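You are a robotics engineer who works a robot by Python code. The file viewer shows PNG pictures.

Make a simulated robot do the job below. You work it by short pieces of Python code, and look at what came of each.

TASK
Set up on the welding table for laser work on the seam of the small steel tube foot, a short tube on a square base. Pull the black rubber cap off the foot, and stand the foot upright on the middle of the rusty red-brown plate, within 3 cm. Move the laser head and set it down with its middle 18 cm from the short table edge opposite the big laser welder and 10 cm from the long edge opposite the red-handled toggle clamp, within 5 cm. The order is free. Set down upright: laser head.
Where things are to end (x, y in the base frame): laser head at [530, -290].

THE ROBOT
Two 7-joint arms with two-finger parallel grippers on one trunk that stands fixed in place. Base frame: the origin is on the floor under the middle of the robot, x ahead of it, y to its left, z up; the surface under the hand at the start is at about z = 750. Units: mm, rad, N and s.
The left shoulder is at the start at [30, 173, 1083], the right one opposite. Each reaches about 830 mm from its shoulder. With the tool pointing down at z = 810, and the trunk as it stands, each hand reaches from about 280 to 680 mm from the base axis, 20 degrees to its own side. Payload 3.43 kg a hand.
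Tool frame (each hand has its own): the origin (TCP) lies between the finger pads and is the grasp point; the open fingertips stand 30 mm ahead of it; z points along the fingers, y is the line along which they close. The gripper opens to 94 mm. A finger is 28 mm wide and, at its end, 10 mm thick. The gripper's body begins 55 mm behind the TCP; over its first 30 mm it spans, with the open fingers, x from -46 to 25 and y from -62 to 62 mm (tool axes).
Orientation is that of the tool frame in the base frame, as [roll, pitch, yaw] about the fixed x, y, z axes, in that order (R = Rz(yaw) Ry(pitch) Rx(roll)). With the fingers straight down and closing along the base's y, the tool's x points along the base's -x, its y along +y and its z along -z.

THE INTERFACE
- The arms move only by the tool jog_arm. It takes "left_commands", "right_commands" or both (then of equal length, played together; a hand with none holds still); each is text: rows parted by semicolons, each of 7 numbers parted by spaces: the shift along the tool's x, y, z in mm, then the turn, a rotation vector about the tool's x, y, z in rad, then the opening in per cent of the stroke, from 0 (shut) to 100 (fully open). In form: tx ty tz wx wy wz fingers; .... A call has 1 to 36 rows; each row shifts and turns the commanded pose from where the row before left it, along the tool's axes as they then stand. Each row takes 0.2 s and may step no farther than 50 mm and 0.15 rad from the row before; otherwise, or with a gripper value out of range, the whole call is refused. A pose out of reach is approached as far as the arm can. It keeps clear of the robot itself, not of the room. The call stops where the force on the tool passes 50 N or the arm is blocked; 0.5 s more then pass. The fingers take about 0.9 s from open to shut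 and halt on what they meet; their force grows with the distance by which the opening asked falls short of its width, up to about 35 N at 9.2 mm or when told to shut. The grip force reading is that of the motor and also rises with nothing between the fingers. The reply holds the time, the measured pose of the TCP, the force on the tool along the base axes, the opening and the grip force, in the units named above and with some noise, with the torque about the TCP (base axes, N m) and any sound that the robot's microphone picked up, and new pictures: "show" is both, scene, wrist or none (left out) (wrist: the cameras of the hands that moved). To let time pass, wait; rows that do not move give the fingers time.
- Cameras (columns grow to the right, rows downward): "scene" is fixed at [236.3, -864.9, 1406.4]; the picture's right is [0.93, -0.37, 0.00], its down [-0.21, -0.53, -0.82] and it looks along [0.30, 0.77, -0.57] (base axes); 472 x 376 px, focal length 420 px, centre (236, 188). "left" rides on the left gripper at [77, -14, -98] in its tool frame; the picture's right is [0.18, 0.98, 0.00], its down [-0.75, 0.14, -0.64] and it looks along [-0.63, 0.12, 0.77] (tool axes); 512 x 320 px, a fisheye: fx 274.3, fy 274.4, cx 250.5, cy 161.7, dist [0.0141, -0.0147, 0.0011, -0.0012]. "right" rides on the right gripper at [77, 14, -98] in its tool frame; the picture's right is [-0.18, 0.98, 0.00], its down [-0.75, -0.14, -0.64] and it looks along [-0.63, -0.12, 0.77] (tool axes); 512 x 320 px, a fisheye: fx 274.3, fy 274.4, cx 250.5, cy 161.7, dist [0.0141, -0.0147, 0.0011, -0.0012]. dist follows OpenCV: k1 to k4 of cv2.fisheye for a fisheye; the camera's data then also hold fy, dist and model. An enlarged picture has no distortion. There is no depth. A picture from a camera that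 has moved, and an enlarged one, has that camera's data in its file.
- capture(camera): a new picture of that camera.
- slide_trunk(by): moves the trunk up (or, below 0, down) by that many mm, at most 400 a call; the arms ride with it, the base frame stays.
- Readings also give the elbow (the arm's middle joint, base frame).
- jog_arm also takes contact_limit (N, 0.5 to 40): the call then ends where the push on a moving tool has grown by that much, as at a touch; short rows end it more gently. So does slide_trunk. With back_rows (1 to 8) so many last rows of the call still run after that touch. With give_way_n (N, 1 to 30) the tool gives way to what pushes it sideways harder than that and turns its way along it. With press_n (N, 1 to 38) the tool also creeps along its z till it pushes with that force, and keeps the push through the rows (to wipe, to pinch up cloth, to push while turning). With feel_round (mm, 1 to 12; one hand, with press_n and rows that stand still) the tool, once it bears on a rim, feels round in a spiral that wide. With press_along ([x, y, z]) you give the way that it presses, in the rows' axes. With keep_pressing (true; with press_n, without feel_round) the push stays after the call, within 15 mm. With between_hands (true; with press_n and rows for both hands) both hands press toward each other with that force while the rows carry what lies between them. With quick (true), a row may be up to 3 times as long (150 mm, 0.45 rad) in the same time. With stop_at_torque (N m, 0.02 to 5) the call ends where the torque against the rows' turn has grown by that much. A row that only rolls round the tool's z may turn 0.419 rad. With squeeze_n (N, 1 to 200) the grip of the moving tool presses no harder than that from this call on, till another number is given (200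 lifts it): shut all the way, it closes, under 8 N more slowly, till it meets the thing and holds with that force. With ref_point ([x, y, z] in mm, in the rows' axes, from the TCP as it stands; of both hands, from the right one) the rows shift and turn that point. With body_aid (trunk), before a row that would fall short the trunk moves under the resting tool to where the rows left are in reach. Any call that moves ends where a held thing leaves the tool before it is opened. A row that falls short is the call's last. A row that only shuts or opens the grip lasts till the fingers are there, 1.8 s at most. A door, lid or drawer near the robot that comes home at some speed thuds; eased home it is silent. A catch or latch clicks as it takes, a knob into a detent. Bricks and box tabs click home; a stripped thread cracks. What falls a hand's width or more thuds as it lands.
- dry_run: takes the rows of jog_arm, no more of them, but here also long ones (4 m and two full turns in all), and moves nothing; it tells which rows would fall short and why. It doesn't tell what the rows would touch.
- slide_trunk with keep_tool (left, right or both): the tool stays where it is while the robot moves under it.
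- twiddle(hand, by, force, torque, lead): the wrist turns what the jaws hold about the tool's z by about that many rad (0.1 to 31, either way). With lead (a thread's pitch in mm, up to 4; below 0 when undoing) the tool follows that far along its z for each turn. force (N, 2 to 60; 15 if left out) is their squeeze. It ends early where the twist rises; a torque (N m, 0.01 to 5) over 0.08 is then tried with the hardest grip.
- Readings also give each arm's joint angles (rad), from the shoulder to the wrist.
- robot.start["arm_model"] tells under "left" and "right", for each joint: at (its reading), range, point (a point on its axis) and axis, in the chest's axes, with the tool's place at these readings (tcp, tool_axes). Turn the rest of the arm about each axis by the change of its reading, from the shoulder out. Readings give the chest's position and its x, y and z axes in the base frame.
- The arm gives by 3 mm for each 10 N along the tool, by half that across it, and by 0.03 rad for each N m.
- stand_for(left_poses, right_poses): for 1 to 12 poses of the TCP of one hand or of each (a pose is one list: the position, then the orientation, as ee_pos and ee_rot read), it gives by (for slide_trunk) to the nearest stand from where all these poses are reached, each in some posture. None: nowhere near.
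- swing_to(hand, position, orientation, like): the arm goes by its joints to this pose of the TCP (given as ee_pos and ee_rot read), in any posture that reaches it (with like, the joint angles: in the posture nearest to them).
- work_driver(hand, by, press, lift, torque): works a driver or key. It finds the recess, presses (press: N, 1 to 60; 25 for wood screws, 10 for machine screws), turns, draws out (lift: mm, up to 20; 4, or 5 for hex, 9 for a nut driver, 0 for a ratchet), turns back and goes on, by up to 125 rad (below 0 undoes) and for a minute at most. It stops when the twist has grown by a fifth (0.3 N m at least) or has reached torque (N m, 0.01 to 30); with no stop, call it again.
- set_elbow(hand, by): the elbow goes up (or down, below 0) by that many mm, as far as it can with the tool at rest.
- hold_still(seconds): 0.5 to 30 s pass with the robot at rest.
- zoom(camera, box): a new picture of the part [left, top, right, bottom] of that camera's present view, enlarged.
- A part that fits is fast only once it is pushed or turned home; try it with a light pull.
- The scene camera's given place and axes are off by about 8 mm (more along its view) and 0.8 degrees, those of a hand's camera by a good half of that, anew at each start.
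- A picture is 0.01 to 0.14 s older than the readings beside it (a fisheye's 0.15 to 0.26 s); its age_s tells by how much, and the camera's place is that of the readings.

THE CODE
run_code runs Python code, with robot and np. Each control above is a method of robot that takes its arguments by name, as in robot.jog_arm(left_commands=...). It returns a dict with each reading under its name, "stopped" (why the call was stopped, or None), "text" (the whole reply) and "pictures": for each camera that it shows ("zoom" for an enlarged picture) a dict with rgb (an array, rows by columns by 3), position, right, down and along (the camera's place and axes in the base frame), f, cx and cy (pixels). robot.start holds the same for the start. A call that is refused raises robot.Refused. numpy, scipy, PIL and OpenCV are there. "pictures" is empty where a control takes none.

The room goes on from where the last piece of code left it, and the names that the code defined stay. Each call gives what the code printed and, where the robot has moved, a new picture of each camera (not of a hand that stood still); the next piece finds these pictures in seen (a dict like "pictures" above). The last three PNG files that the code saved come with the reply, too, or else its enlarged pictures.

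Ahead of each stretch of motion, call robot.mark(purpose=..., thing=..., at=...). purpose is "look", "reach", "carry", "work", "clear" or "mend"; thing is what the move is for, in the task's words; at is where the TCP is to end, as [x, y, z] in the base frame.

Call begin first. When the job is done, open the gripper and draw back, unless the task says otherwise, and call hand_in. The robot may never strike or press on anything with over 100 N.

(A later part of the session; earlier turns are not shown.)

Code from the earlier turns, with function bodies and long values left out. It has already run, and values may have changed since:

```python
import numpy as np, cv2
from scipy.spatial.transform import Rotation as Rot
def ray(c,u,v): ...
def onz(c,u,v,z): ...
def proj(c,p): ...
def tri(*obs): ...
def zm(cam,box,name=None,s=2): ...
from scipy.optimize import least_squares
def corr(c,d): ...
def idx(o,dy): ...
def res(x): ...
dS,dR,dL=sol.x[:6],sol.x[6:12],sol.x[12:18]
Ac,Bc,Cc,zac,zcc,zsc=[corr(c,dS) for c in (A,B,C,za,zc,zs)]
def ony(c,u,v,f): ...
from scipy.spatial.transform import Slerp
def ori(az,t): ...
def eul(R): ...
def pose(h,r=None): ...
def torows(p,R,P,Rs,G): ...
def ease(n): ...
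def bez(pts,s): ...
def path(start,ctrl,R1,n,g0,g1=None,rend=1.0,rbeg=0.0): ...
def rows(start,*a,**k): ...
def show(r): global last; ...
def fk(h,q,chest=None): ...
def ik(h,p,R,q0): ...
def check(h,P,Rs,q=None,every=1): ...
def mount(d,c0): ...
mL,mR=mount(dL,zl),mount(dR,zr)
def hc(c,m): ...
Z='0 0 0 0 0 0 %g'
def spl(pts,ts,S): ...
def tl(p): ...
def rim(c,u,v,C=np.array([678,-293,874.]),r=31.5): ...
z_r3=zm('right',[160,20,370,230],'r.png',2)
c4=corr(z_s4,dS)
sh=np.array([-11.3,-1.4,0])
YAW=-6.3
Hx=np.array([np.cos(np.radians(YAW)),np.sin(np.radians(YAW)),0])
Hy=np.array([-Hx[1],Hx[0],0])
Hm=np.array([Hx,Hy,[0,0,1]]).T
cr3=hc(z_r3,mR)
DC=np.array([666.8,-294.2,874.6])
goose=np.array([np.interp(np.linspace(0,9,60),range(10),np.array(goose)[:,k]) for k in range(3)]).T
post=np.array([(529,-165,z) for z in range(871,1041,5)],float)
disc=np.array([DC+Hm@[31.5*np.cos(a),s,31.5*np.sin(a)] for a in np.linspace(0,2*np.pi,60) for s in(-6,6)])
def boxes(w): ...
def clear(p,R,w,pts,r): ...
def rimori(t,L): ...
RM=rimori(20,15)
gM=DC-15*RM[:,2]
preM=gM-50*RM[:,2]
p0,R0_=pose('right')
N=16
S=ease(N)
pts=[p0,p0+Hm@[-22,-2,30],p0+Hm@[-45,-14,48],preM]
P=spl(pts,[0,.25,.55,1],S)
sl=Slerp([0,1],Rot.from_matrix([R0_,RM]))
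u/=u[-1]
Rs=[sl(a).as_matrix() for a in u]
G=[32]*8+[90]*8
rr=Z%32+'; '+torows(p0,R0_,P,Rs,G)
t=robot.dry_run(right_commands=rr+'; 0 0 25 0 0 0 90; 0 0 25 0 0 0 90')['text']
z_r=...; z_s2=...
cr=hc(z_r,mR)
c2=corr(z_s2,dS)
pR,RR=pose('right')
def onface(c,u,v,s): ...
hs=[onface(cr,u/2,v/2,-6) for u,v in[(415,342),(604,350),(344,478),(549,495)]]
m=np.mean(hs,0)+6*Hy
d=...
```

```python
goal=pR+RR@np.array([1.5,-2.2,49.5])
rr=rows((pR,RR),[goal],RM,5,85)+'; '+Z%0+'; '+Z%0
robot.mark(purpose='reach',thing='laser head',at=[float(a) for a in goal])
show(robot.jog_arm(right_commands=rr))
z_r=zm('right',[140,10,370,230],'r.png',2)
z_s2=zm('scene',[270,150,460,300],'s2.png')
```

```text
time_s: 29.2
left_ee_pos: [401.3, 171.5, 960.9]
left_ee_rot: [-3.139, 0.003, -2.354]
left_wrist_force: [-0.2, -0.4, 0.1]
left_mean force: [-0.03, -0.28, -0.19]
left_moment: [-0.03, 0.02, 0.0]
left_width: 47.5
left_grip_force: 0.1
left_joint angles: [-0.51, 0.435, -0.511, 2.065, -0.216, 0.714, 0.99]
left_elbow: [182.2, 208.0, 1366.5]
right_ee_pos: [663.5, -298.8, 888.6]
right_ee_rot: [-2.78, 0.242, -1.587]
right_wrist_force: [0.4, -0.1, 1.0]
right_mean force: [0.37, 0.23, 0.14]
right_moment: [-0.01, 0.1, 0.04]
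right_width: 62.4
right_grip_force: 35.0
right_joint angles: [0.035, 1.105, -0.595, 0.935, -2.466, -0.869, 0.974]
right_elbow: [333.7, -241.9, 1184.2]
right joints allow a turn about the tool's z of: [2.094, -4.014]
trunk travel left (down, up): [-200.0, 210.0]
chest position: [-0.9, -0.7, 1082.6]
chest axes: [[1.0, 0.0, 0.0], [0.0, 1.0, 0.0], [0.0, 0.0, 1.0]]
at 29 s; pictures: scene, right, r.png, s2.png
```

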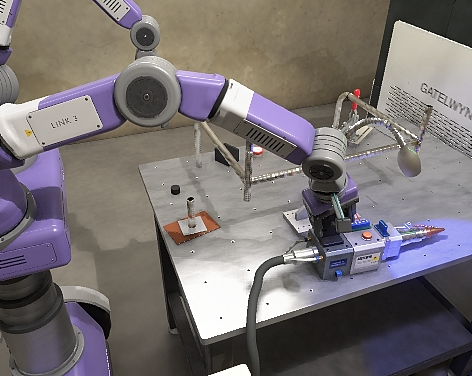

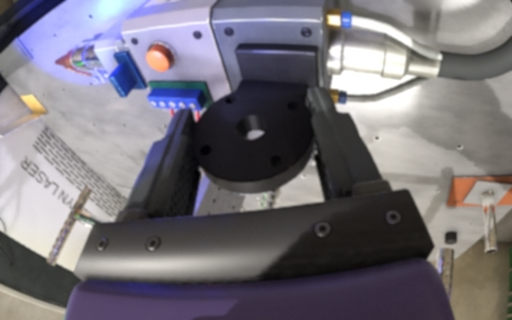

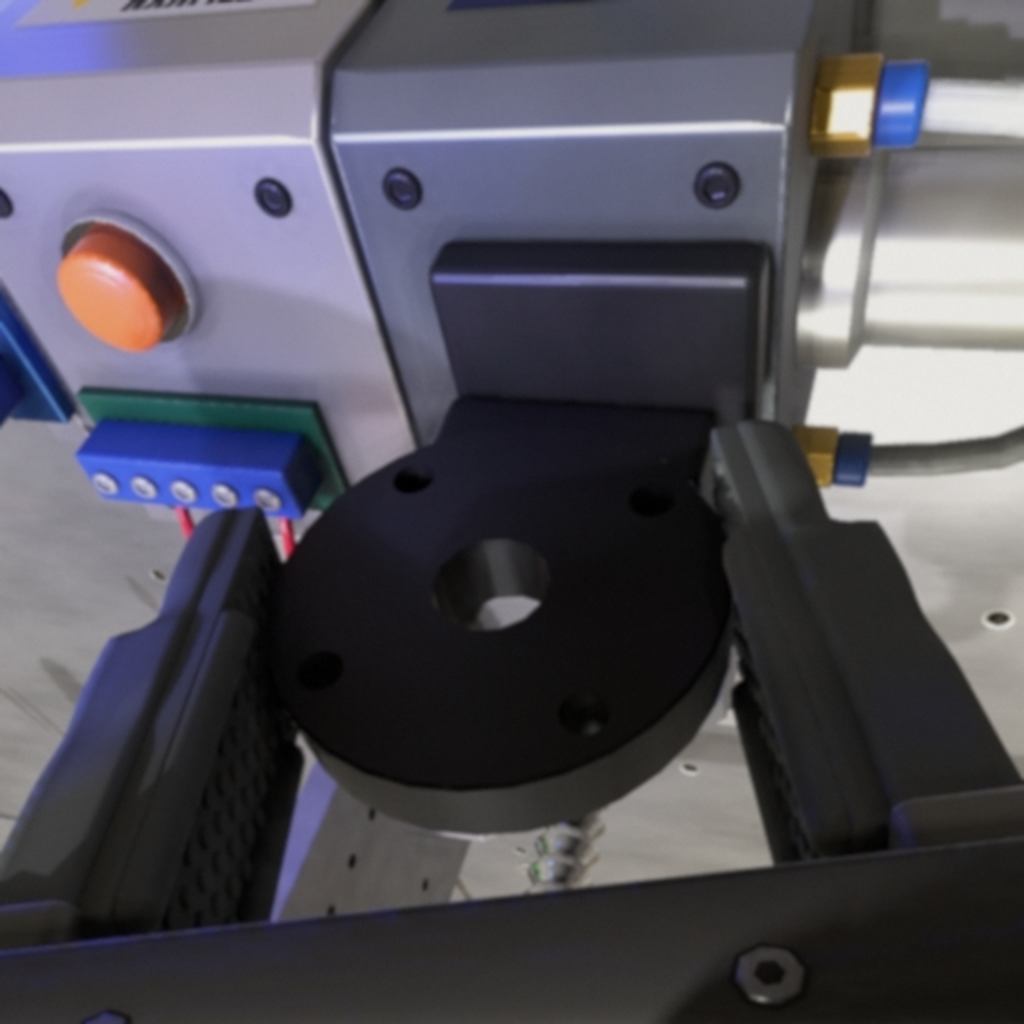

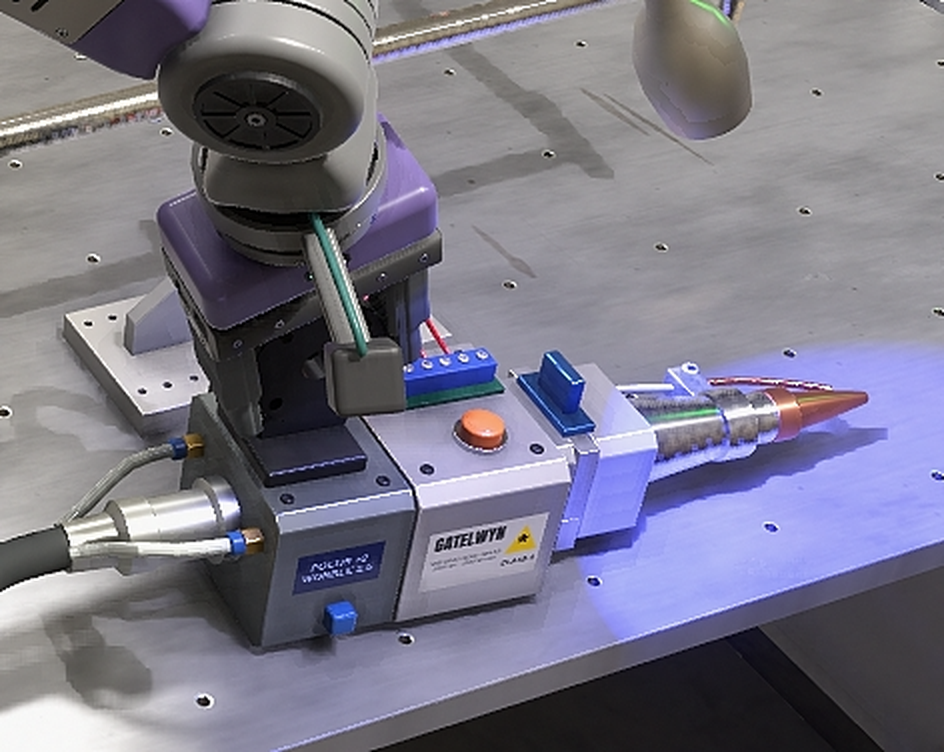

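```python
pG,RG=pose('right')
rr=rows((pG,RG),[pG+[0,0,7]],RG,4,0)+'; '+Z%0+'; '+Z%0
robot.mark(purpose='carry',thing='laser head',at=[float(a) for a in pG+[-229,10,0]])
r=robot.jog_arm(right_commands=rr);last=r
def brief(r):
    for k in('time_s','right_ee_pos','right_ee_rot','right_wrist_force','right_mean force','right_moment','right_width','right_grip_force','stopped','heard'):
        if k in r: print(k,r[k])
    print([l for l in r['text'].split('\n') if 'heard' in l or 'stopp' in l])
brief(r)
z_r=zm('right',[140,10,370,230],'r.png',2)
z_s2=zm('scene',[270,150,460,300],'s2.png')
```

```text
time_s 30.5
right_ee_pos [664.6, -298.7, 888.6]
right_ee_rot [-2.79, 0.24, -1.587]
right_wrist_force [1.1, -2.5, -12.9]
right_mean force [0.44, -2.88, -12.72]
right_moment [-0.01, 0.04, 0.04]
right_width 62.4
right_grip_force 34.9
stopped None
[]
at 31 s; pictures: scene, r.png, s2.png
```

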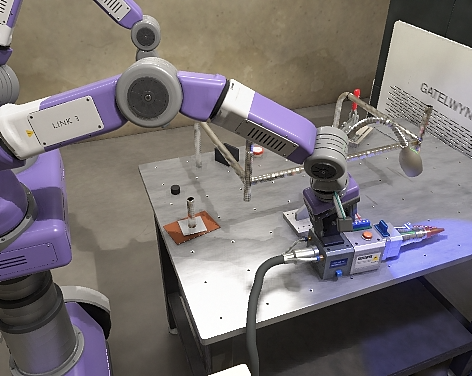

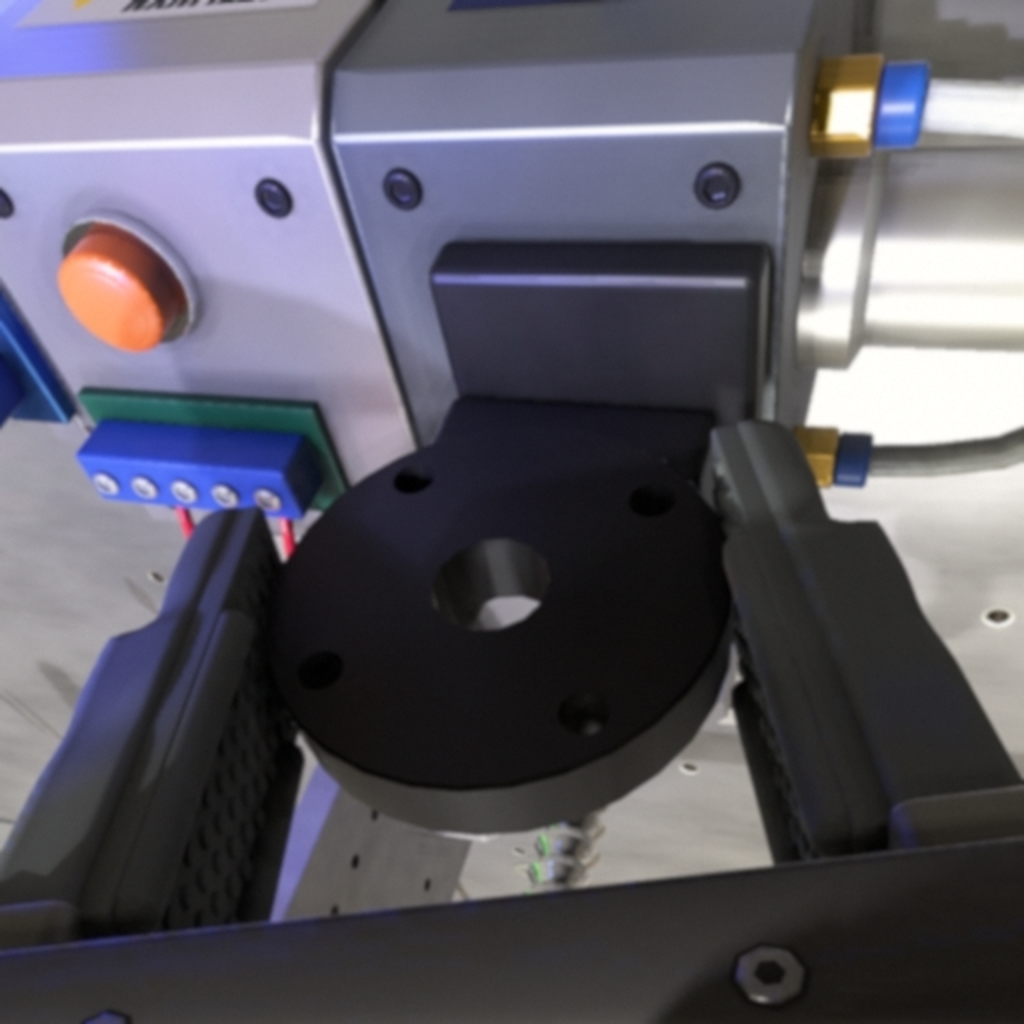

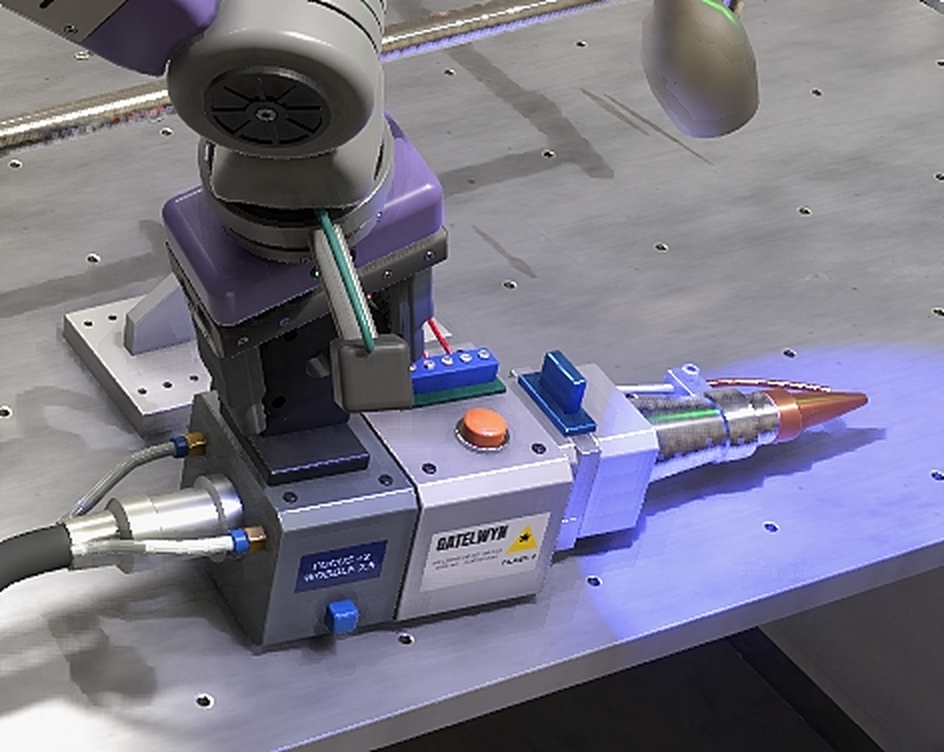

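```python
def step(dp,n,dR=None,tail=2,g=0,**k):
    global last
    p,R=pose('right')
    R1=R if dR is None else Rot.from_rotvec(dR).as_matrix()@R
    rr=rows((p,R),[p+np.array(dp,float)],R1,n,g)+''.join(['; '+Z%g]*tail)
    last=robot.jog_arm(right_commands=rr,**k);brief(last)
step([0,0,9],4)
z_r=zm('right',[140,10,370,230],'r.png',2)
z_s2=zm('scene',[270,150,460,300],'s2.png')
```

```text
time_s 31.8
right_ee_pos [662.1, -297.7, 895.3]
right_ee_rot [-2.81, 0.241, -1.586]
right_wrist_force [0.1, -0.9, -21.4]
right_mean force [0.35, -1.76, -21.86]
right_moment [-0.01, 0.74, 0.24]
right_width 62.5
right_grip_force 35.3
stopped None
[]
at 32 s; pictures: scene, right, r.png, s2.png
```

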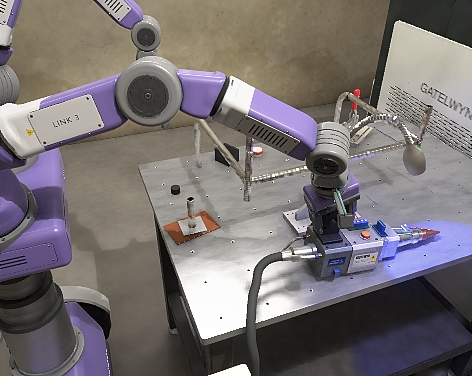

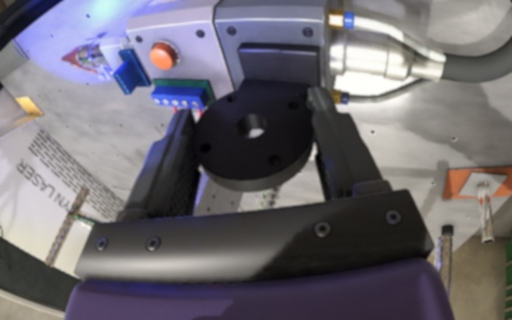

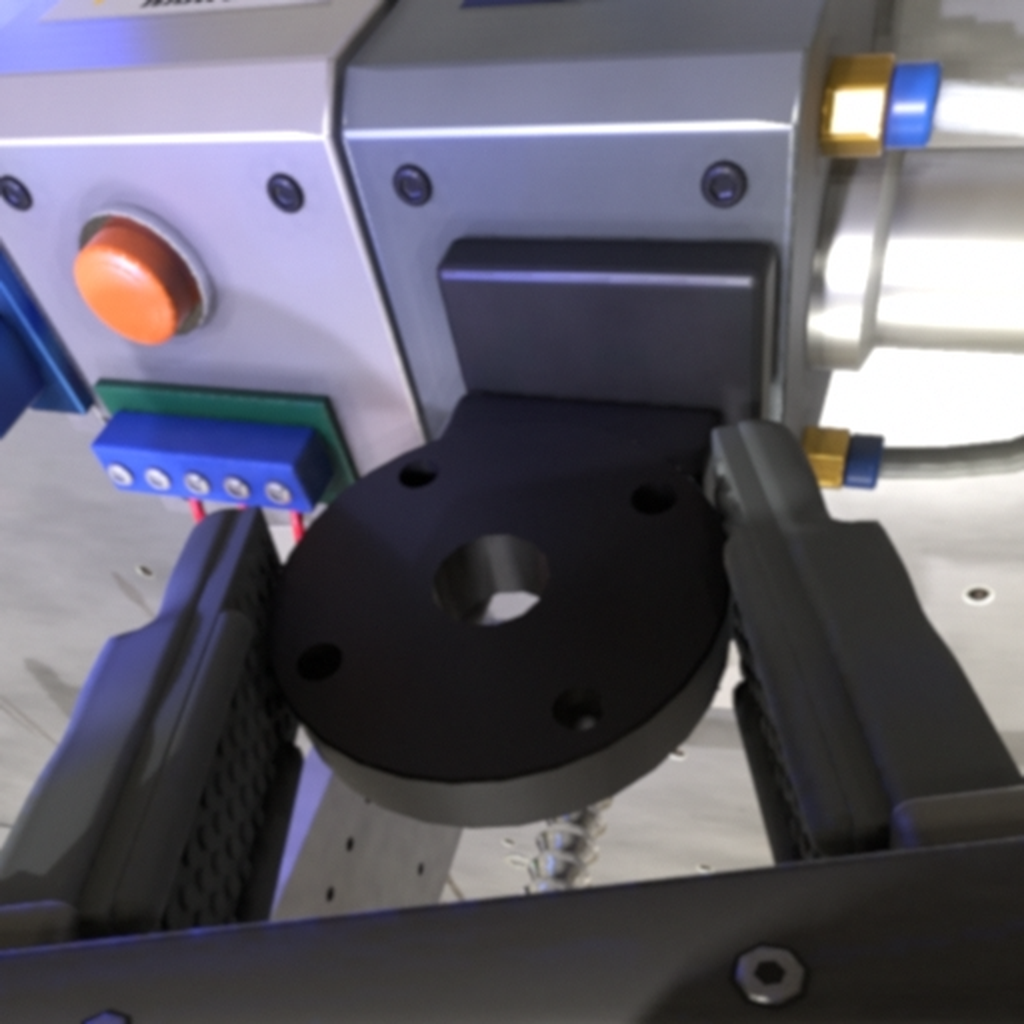

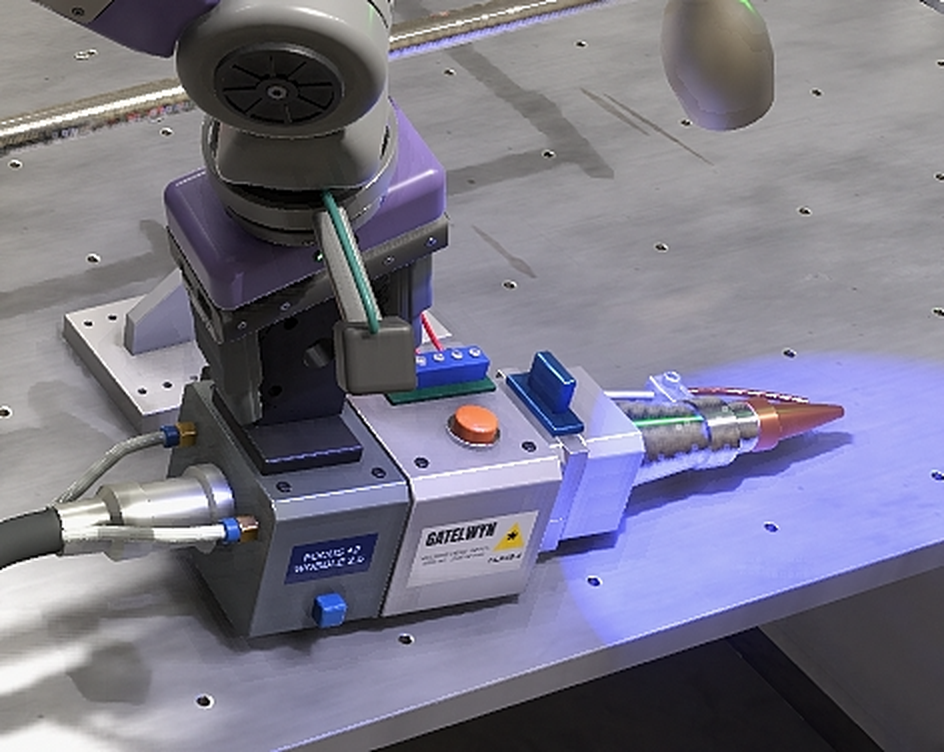

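```python
step([-2,0,8],4)
z_r=zm('right',[140,10,370,230],'r.png',2)
z_s2=zm('scene',[270,150,460,300],'s2.png')
```

```text
time_s 33.1
right_ee_pos [661.8, -297.6, 905.0]
right_ee_rot [-2.793, 0.242, -1.587]
right_wrist_force [1.2, -0.3, -20.6]
right_mean force [1.13, -0.93, -20.51]
right_moment [-0.01, 0.32, 0.03]
right_width 61.9
right_grip_force 34.2
stopped None
[]
at 33 s; pictures: scene, right, r.png, s2.png
```

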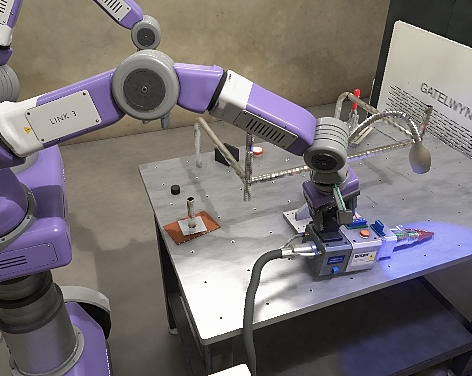

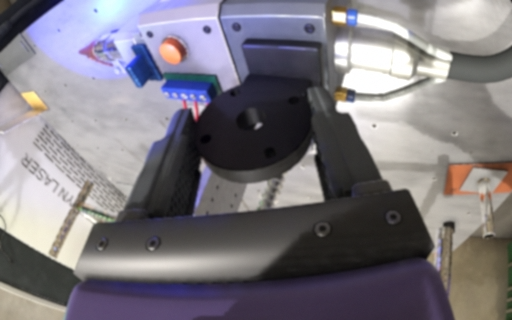

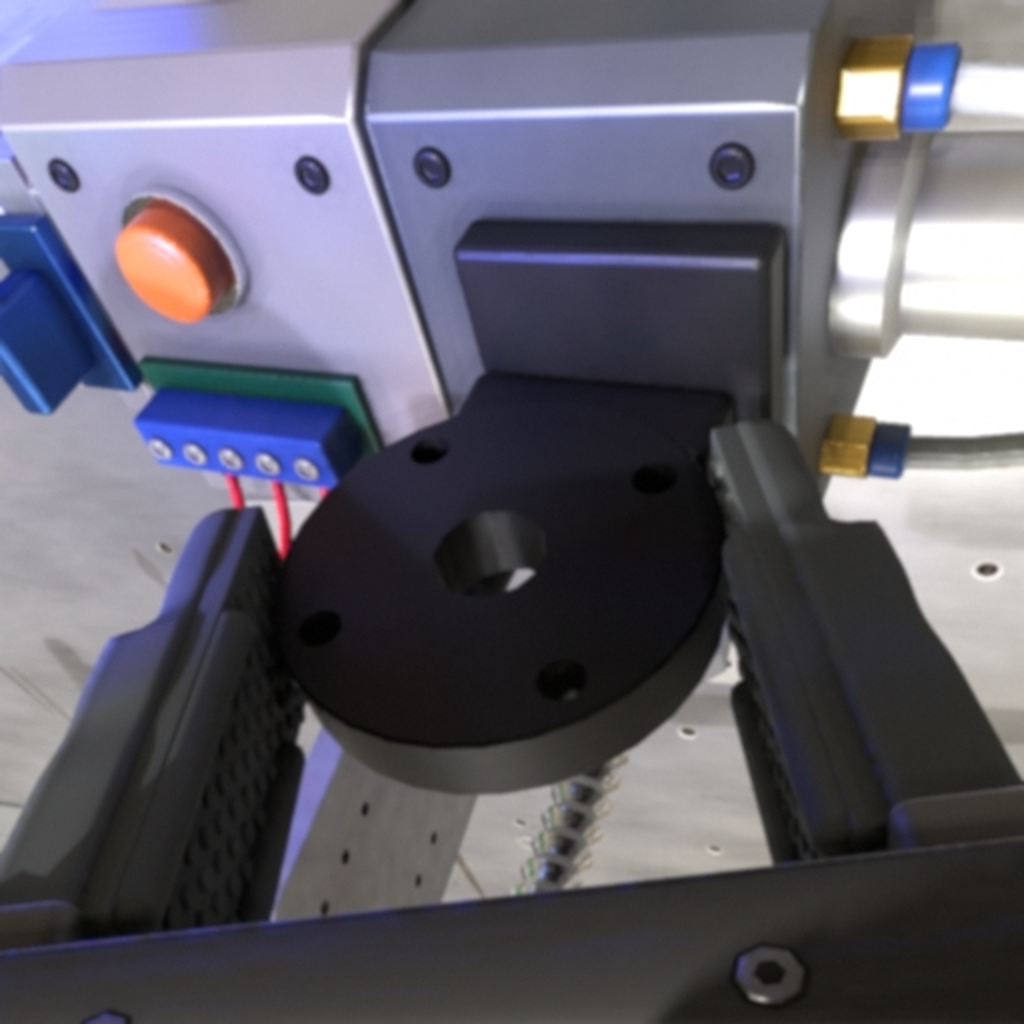

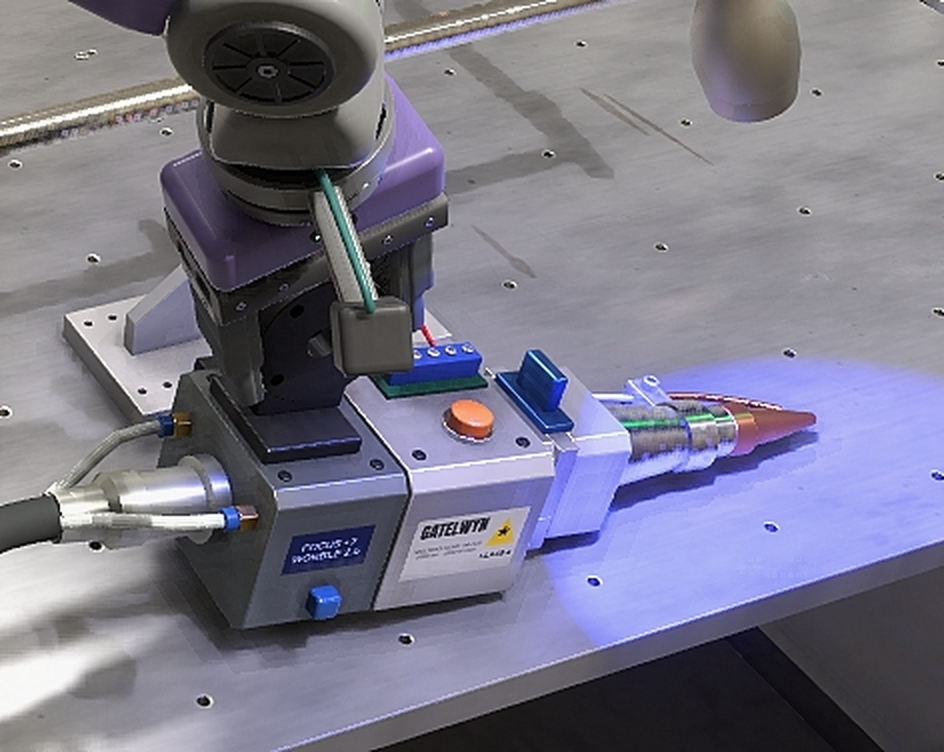

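```python
cN=hc(z_r,mR)
DC2=np.array([667.7,-294.3,874.8])
mod=[DC2+Hm@np.array([a,-6,b]) for a,b in[(17.5,-17.5),(-17.5,-17.5),(17.5,17.5),(-17.5,17.5)]]
mod+=[onz(cr,u/2,v/2,828.5) for u,v in[(652,95),(406,104),(301,115),(71,123)]]+[onz(cr,u/2,v/2,844.5) for u,v in[(293,380),(154,373)]]
mod=np.array(mod)
def fitpose(c,px):
    def f(x):
        Q=Rot.from_rotvec(x[3:]).as_matrix()
        return np.concatenate([proj(c,Q@(m-DC2)+DC2+x[:3])-np.array(p)/2 for m,p in zip(mod,px)])
    s=least_squares(f,np.zeros(6),x_scale=[1,1,1,.01,.01,.01]);return s.x,np.sqrt(np.mean(s.fun**2))
x,e=fitpose(cN,[(430,452),(654,479),(319,628),(561,680),(731,165),(432,167),(312,174),(63,175),(306,468),(160,449)])
pR,RR=pose('right')
with np.printoptions(precision=3): print(x,e,'rot in head axes',Hm.T@x[3:],'disc in tool',tl(DC2+x[:3]))
xh=x.copy()
```

```text
[ 1.425 -0.489 11.457  0.011  0.108  0.047] 0.37810329964242134 rot in head axes [-0.001  0.109  0.047] disc in tool [ 1.648 -0.385 20.249]
at 33 s; pictures: none, as the robot has not moved
```

```python
pR,RR=pose('right')
dc=DC2+xh[:3]
Q=Rot.from_rotvec(-0.10*Hy).as_matrix()
dc1=dc+[-60,1.8,-13.3]
p1=dc1+Q@(pR-dc);R1=Q@RR
n=8;S=ease(n);u=np.clip(np.arange(1,n+1)/4.5,0,1);u=3*u*u-2*u**3
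P=[];Rs=[]
for s,a in zip(S,u):
    Qa=Rot.from_rotvec(-0.10*Hy*a).as_matrix()
    P.append(dc+np.array([-60*s,1.8*s,-13.3*a])+Qa@(pR-dc));Rs.append(Qa@RR)
rr=torows(pR,RR,P,Rs,[0]*n)
far=torows(P[-1],Rs[-1],[P[-1]+np.array([-167,5,0])*k/5 for k in range(1,6)],[Rs[-1]]*5,[0]*5)
print(robot.dry_run(right_commands=rr+'; '+far)['text'])
robot.mark(purpose='carry',thing='laser head',at=[float(a) for a in P[-1]+[-167,5,0]])
last=robot.jog_arm(right_commands=rr);brief(last)
z_r=zm('right',[140,10,370,230],'r.png',2)
z_s2=zm('scene',[215,150,435,330],'s2.png')
```

```text
every row is in reach
time_s 35.1
right_ee_pos [600.4, -295.4, 895.2]
right_ee_rot [-2.691, 0.234, -1.557]
right_wrist_force [2.7, -0.5, -16.6]
right_moment [-0.15, 0.29, 0.25]
right_width 61.7
right_grip_force 33.0
stopped None
[]
at 35 s; pictures: scene, right, r.png, s2.png
```

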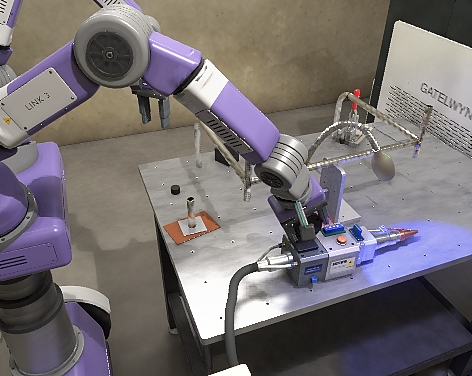

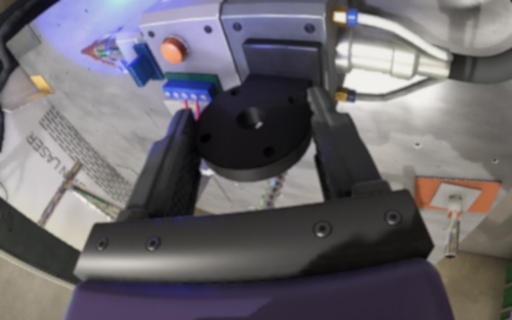

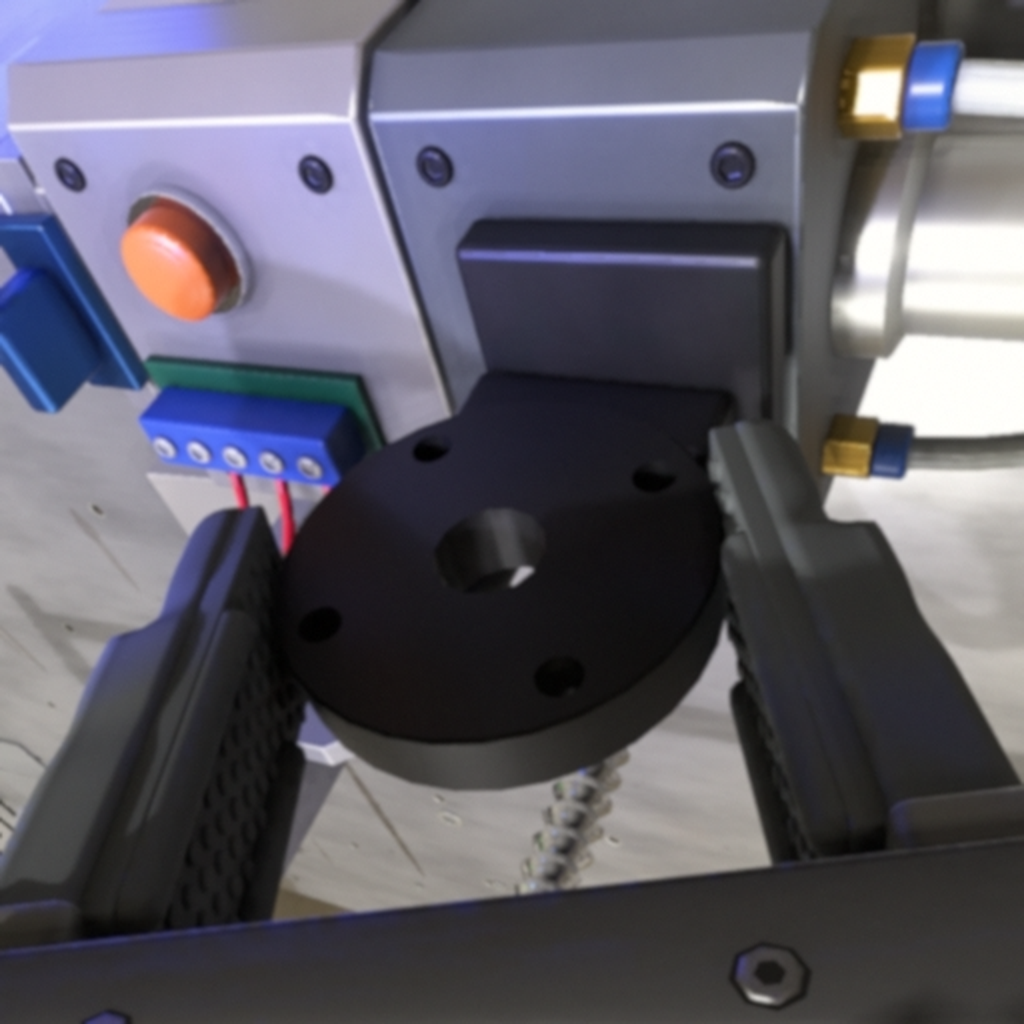

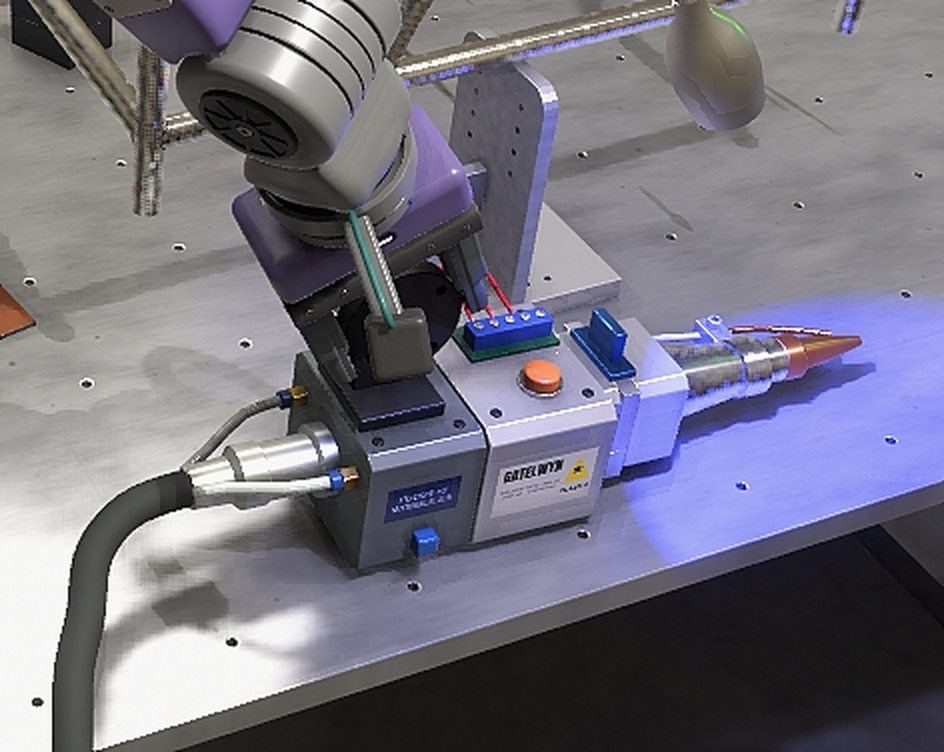

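```python
pR,RR=pose('right')
dc=pR+RR@np.array([1.6,-0.4,20.7]);print(dc)
dp=np.r_[np.array([442,-287.5])-dc[:2],-1.5];print(dp)
n=13
P=[pR+dp*s for s in ease(n)]
P+=[P[-1]+[0,0,-a] for a in(2,4,6)]
rr=torows(pR,RR,P,[RR]*len(P),[0]*len(P))+'; '+Z%0+'; '+Z%0
t=robot.dry_run(right_commands=rr)['text'];print(t)
if t.startswith('every'):
    robot.mark(purpose='carry',thing='laser head',at=[float(a) for a in P[-1]])
    last=robot.jog_arm(right_commands=rr);brief(last);print(last['right_joint angles'],last['right_elbow'])
    z_r=zm('right',[140,10,370,230],'r.png',2)
    z_s2=zm('scene',[150,170,410,376],'s2.png')
```

```text
[ 609.74 -292.55  876.87]
[-167.74    5.05   -1.5 ]
every row is in reach
time_s 39.5
right_ee_pos [431.9, -289.5, 894.2]
right_ee_rot [-2.671, 0.232, -1.556]
right_wrist_force [-4.0, -0.6, -8.6]
right_mean force [-2.49, -0.12, -7.1]
right_moment [0.07, -0.43, 0.03]
right_width 61.8
right_grip_force 32.9
stopped None
[]
[0.478, 0.421, 0.017, 2.185, -2.14, -0.127, 0.093] [173.3, -340.9, 1321.8]
at 39 s; pictures: scene, right, r.png, s2.png
```

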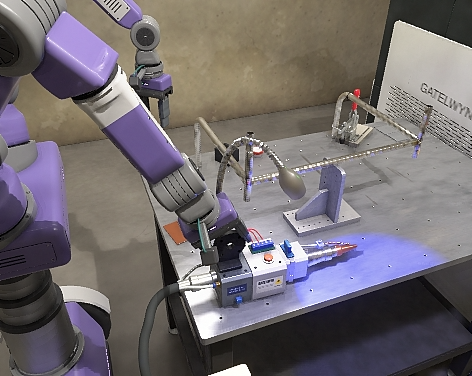

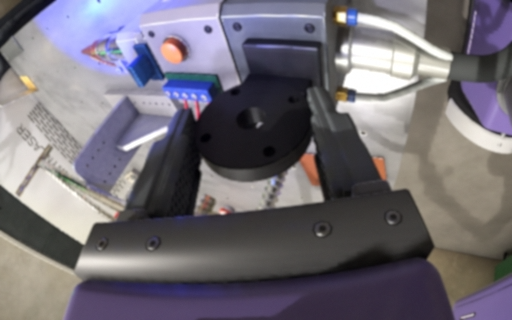

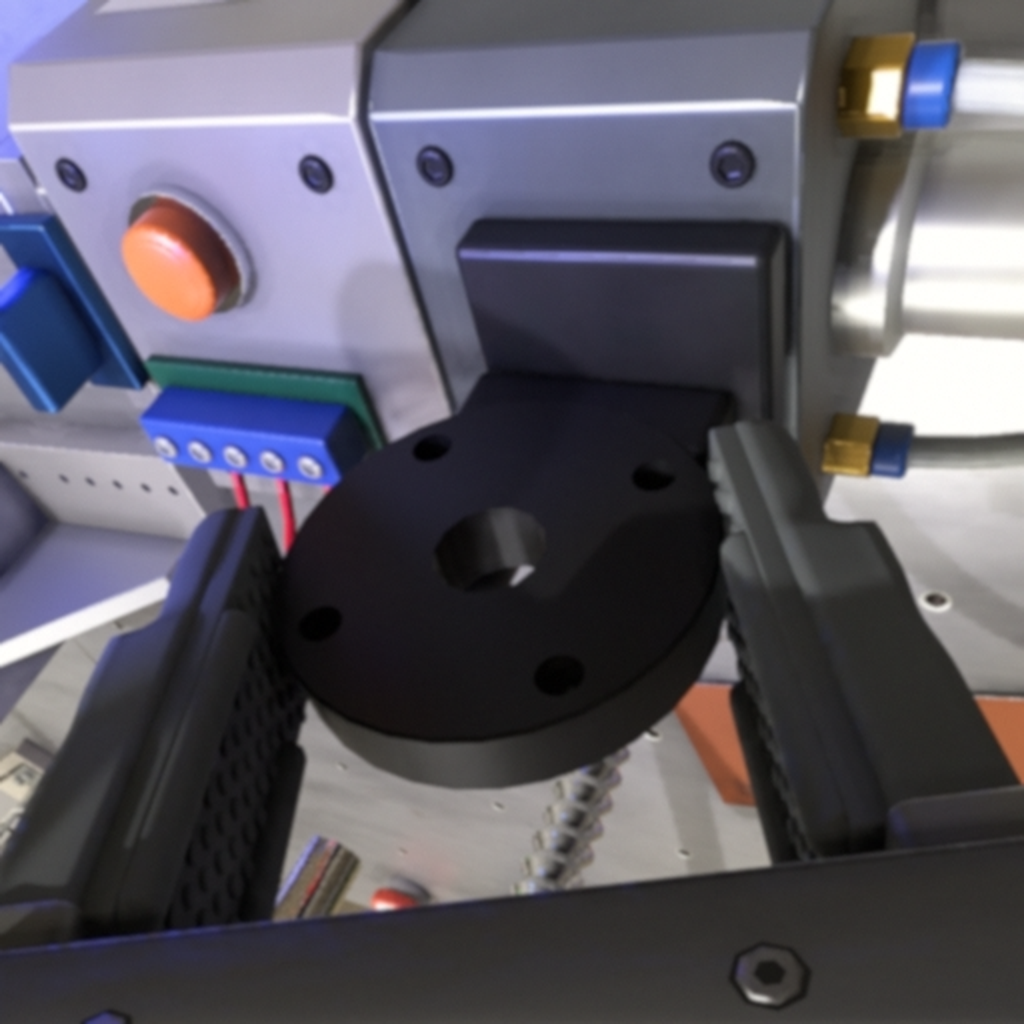

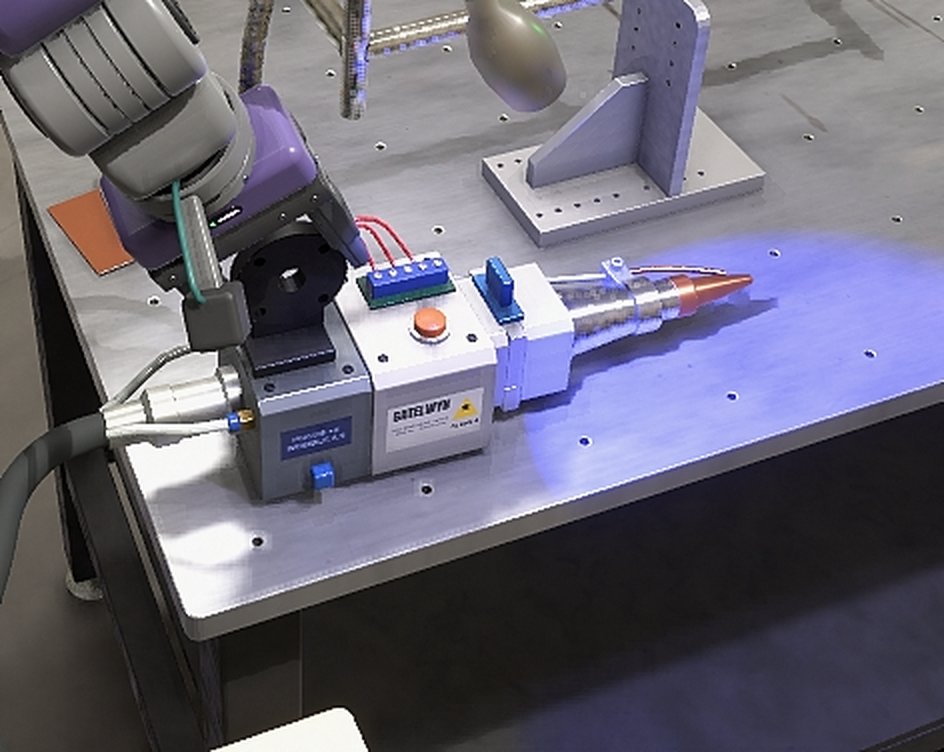

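```python
c2=corr(z_s2,dS)
sc=[onz(c2,u/2,v/2,826.5) for u,v in[(269,387),(348,369),(383,358),(472,338)]];tip=onz(c2,752/2,278/2,789);con=onz(c2,105/2,424/2,789)
print(np.array(sc),tip,con,'mid of connector end and tip',(tip+con)/2)
print('base corners',onz(c2,262/2,501/2,747.2),onz(c2,486/2,451/2,747.2))
print('table corner',onz(c2,190/2,620/2,747.2),onz(c2,940/2,382/2,747.2))
pR,RR=pose('right');dc=pR+RR@np.array([1.6,-0.4,20.7]);print(dc)
yaw=np.arctan2(sc[3][1]-sc[2][1],sc[3][0]-sc[2][0]);print(np.degrees(yaw))
Qy=Rot.from_euler('z',yaw-np.radians(YAW)).as_matrix()
g2=(goose-DC2)@Qy.T+dc;d2=(disc-DC)@Qy.T+dc
P,Rs,G=path((pR,RR),[pR-60*RR[:,2],pR-95*RR[:,2]+[0,-35,10]],RR,8,88)
for p,R in zip(P,Rs): print(p.round(),clear(p,R,83,g2,6.5),clear(p,R,83,d2,0))
rr=torows(pR,RR,[pR+[0,0,-2.5]],[RR],[0])+'; '+Z%88+'; '+torows(pR+[0,0,-2.5],RR,P,Rs,G)
print(robot.dry_run(right_commands=rr)['text'])
```

```text
[[ 418.45 -318.56  826.5 ]
 [ 462.44 -321.17  826.5 ]
 [ 483.21 -320.27  826.5 ]
 [ 534.94 -323.51  826.5 ]] [ 737.62 -303.44  789.  ] [ 337.29 -278.56  789.  ] mid of connector end and tip [ 537.46 -291.    789.  ]
base corners [ 411.04 -325.52  747.2 ] [ 542.93 -337.09  747.2 ]
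table corner [ 351.15 -384.43  747.2 ] [ 823.55 -385.52  747.2 ]
[ 441.6  -286.71  876.05]
-3.58237249140996
[ 428. -291.  902.] (23, 'motor') (9, 't2')
[ 422. -295.  913.] (31, 'motor') (11, 't2')
[ 415. -301.  928.] (40, 'motor') (19, 't1')
[ 408. -310.  943.] (49, 'rail') (31, 't1')
[ 401. -319.  958.] (59, 'rail') (45, 't1')
[ 395. -330.  971.] (68, 't2') (58, 't1')
[ 391. -339.  981.] (75, 't2') (70, 't1')
[ 389. -345.  987.] (80, 't2') (77, 't1')
every row is in reach
at 39 s; pictures: scene
```

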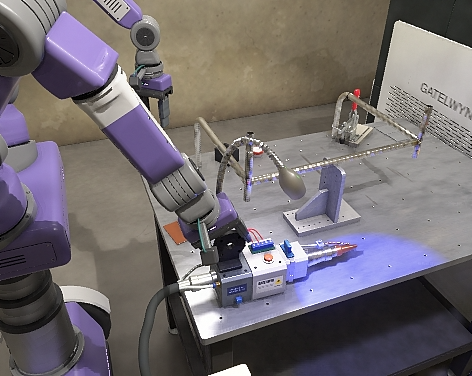

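```python
robot.mark(purpose='clear',thing='laser head',at=[float(a) for a in P[-1]])
last=robot.jog_arm(right_commands=rr);brief(last)
z_a=zm('scene',[130,120,390,376],'s1.png')
z_b=zm('right',[0,0,512,230],'s2.png',2)
z_c=zm('scene',[150,165,235,255],'s3.png')
```

```text
time_s 42.3
right_ee_pos [389.1, -343.3, 980.6]
right_ee_rot [-2.674, 0.233, -1.564]
right_wrist_force [-0.4, -0.3, 0.6]
right_moment [-0.03, 0.02, 0.01]
right_width 82.9
right_grip_force 0.0
stopped None
[]
at 42 s; pictures: scene, right, s1.png, s2.png, s3.png
```

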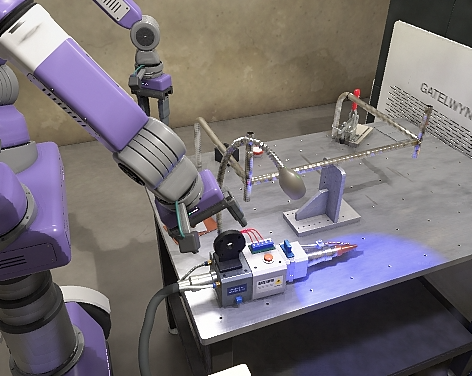

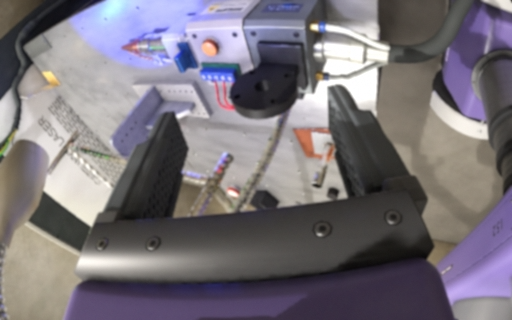

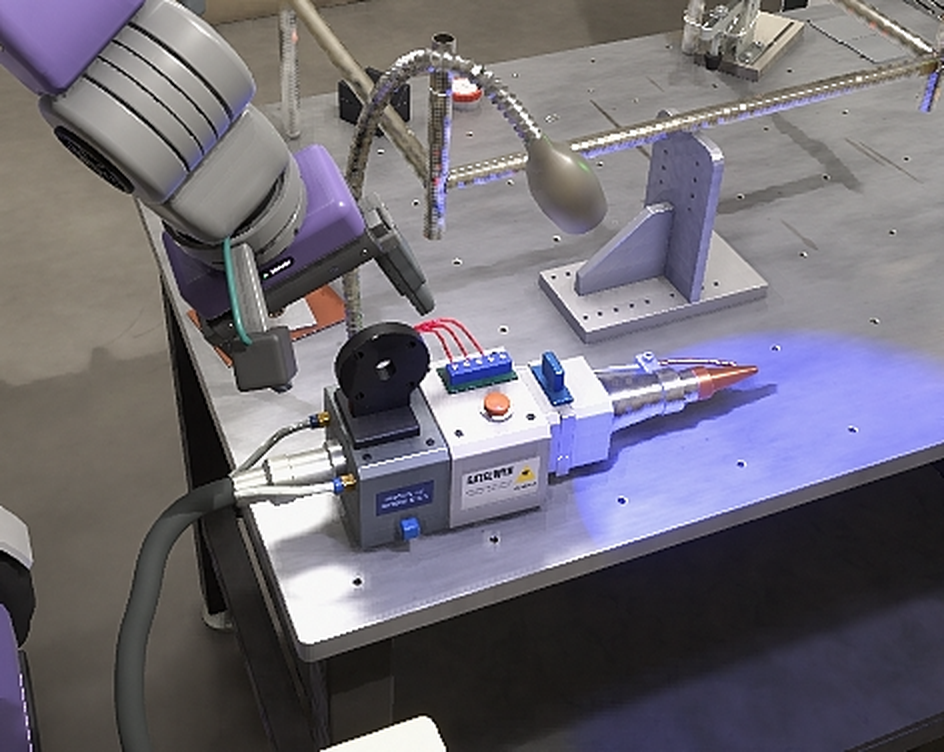

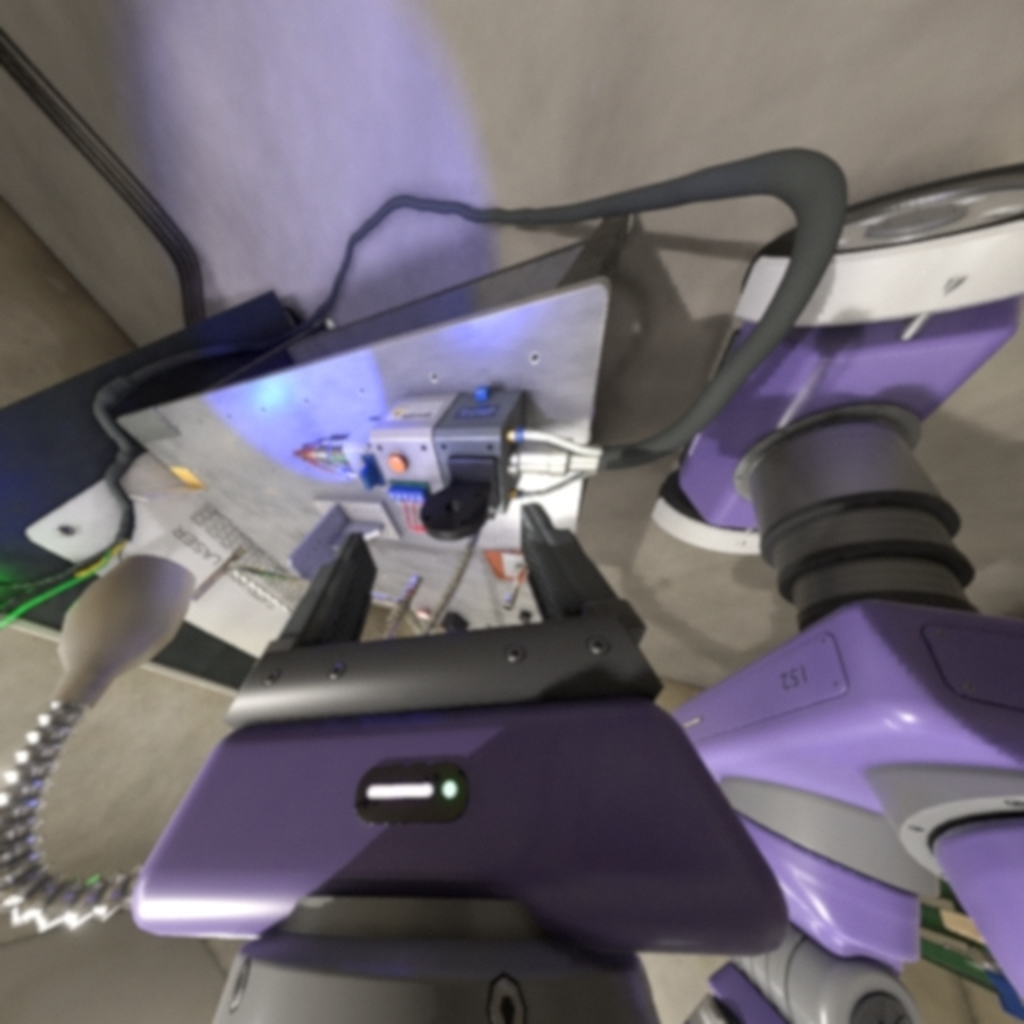

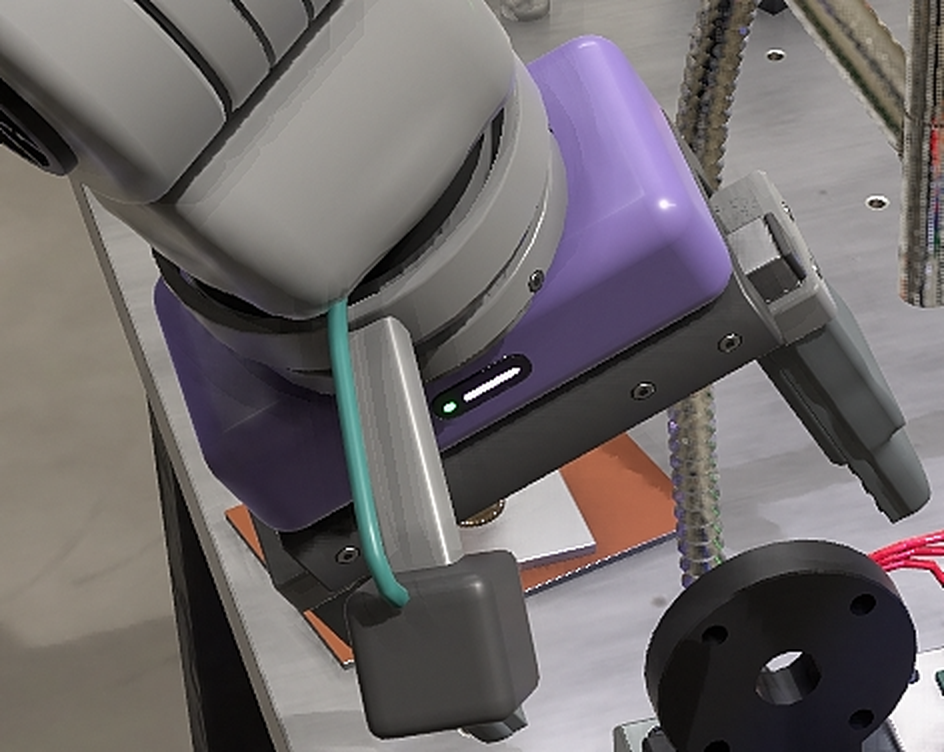

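```python
ca=corr(z_a,dS)
tip=onz(ca,758/2,369/2,789);con=onz(ca,233/2,489/2,789);print(tip,con,(tip+con)/2)
z_d=zm('right',[280,110,360,210],'s1.png',1)
z_e=zm('scene',[130,120,390,376],'s2.png')
print('picture change',np.abs(z_e['rgb'].astype(float)-z_a['rgb']).mean())
z_f=zm('scene',[280,60,472,240],'s3.png')
```

```text
[ 737.75 -304.01  789.  ] [ 336.16 -280.34  789.  ] [ 536.95 -292.17  789.  ]
picture change 0.795021186440678
at 42 s; pictures: s1.png, s2.png, s3.png
```

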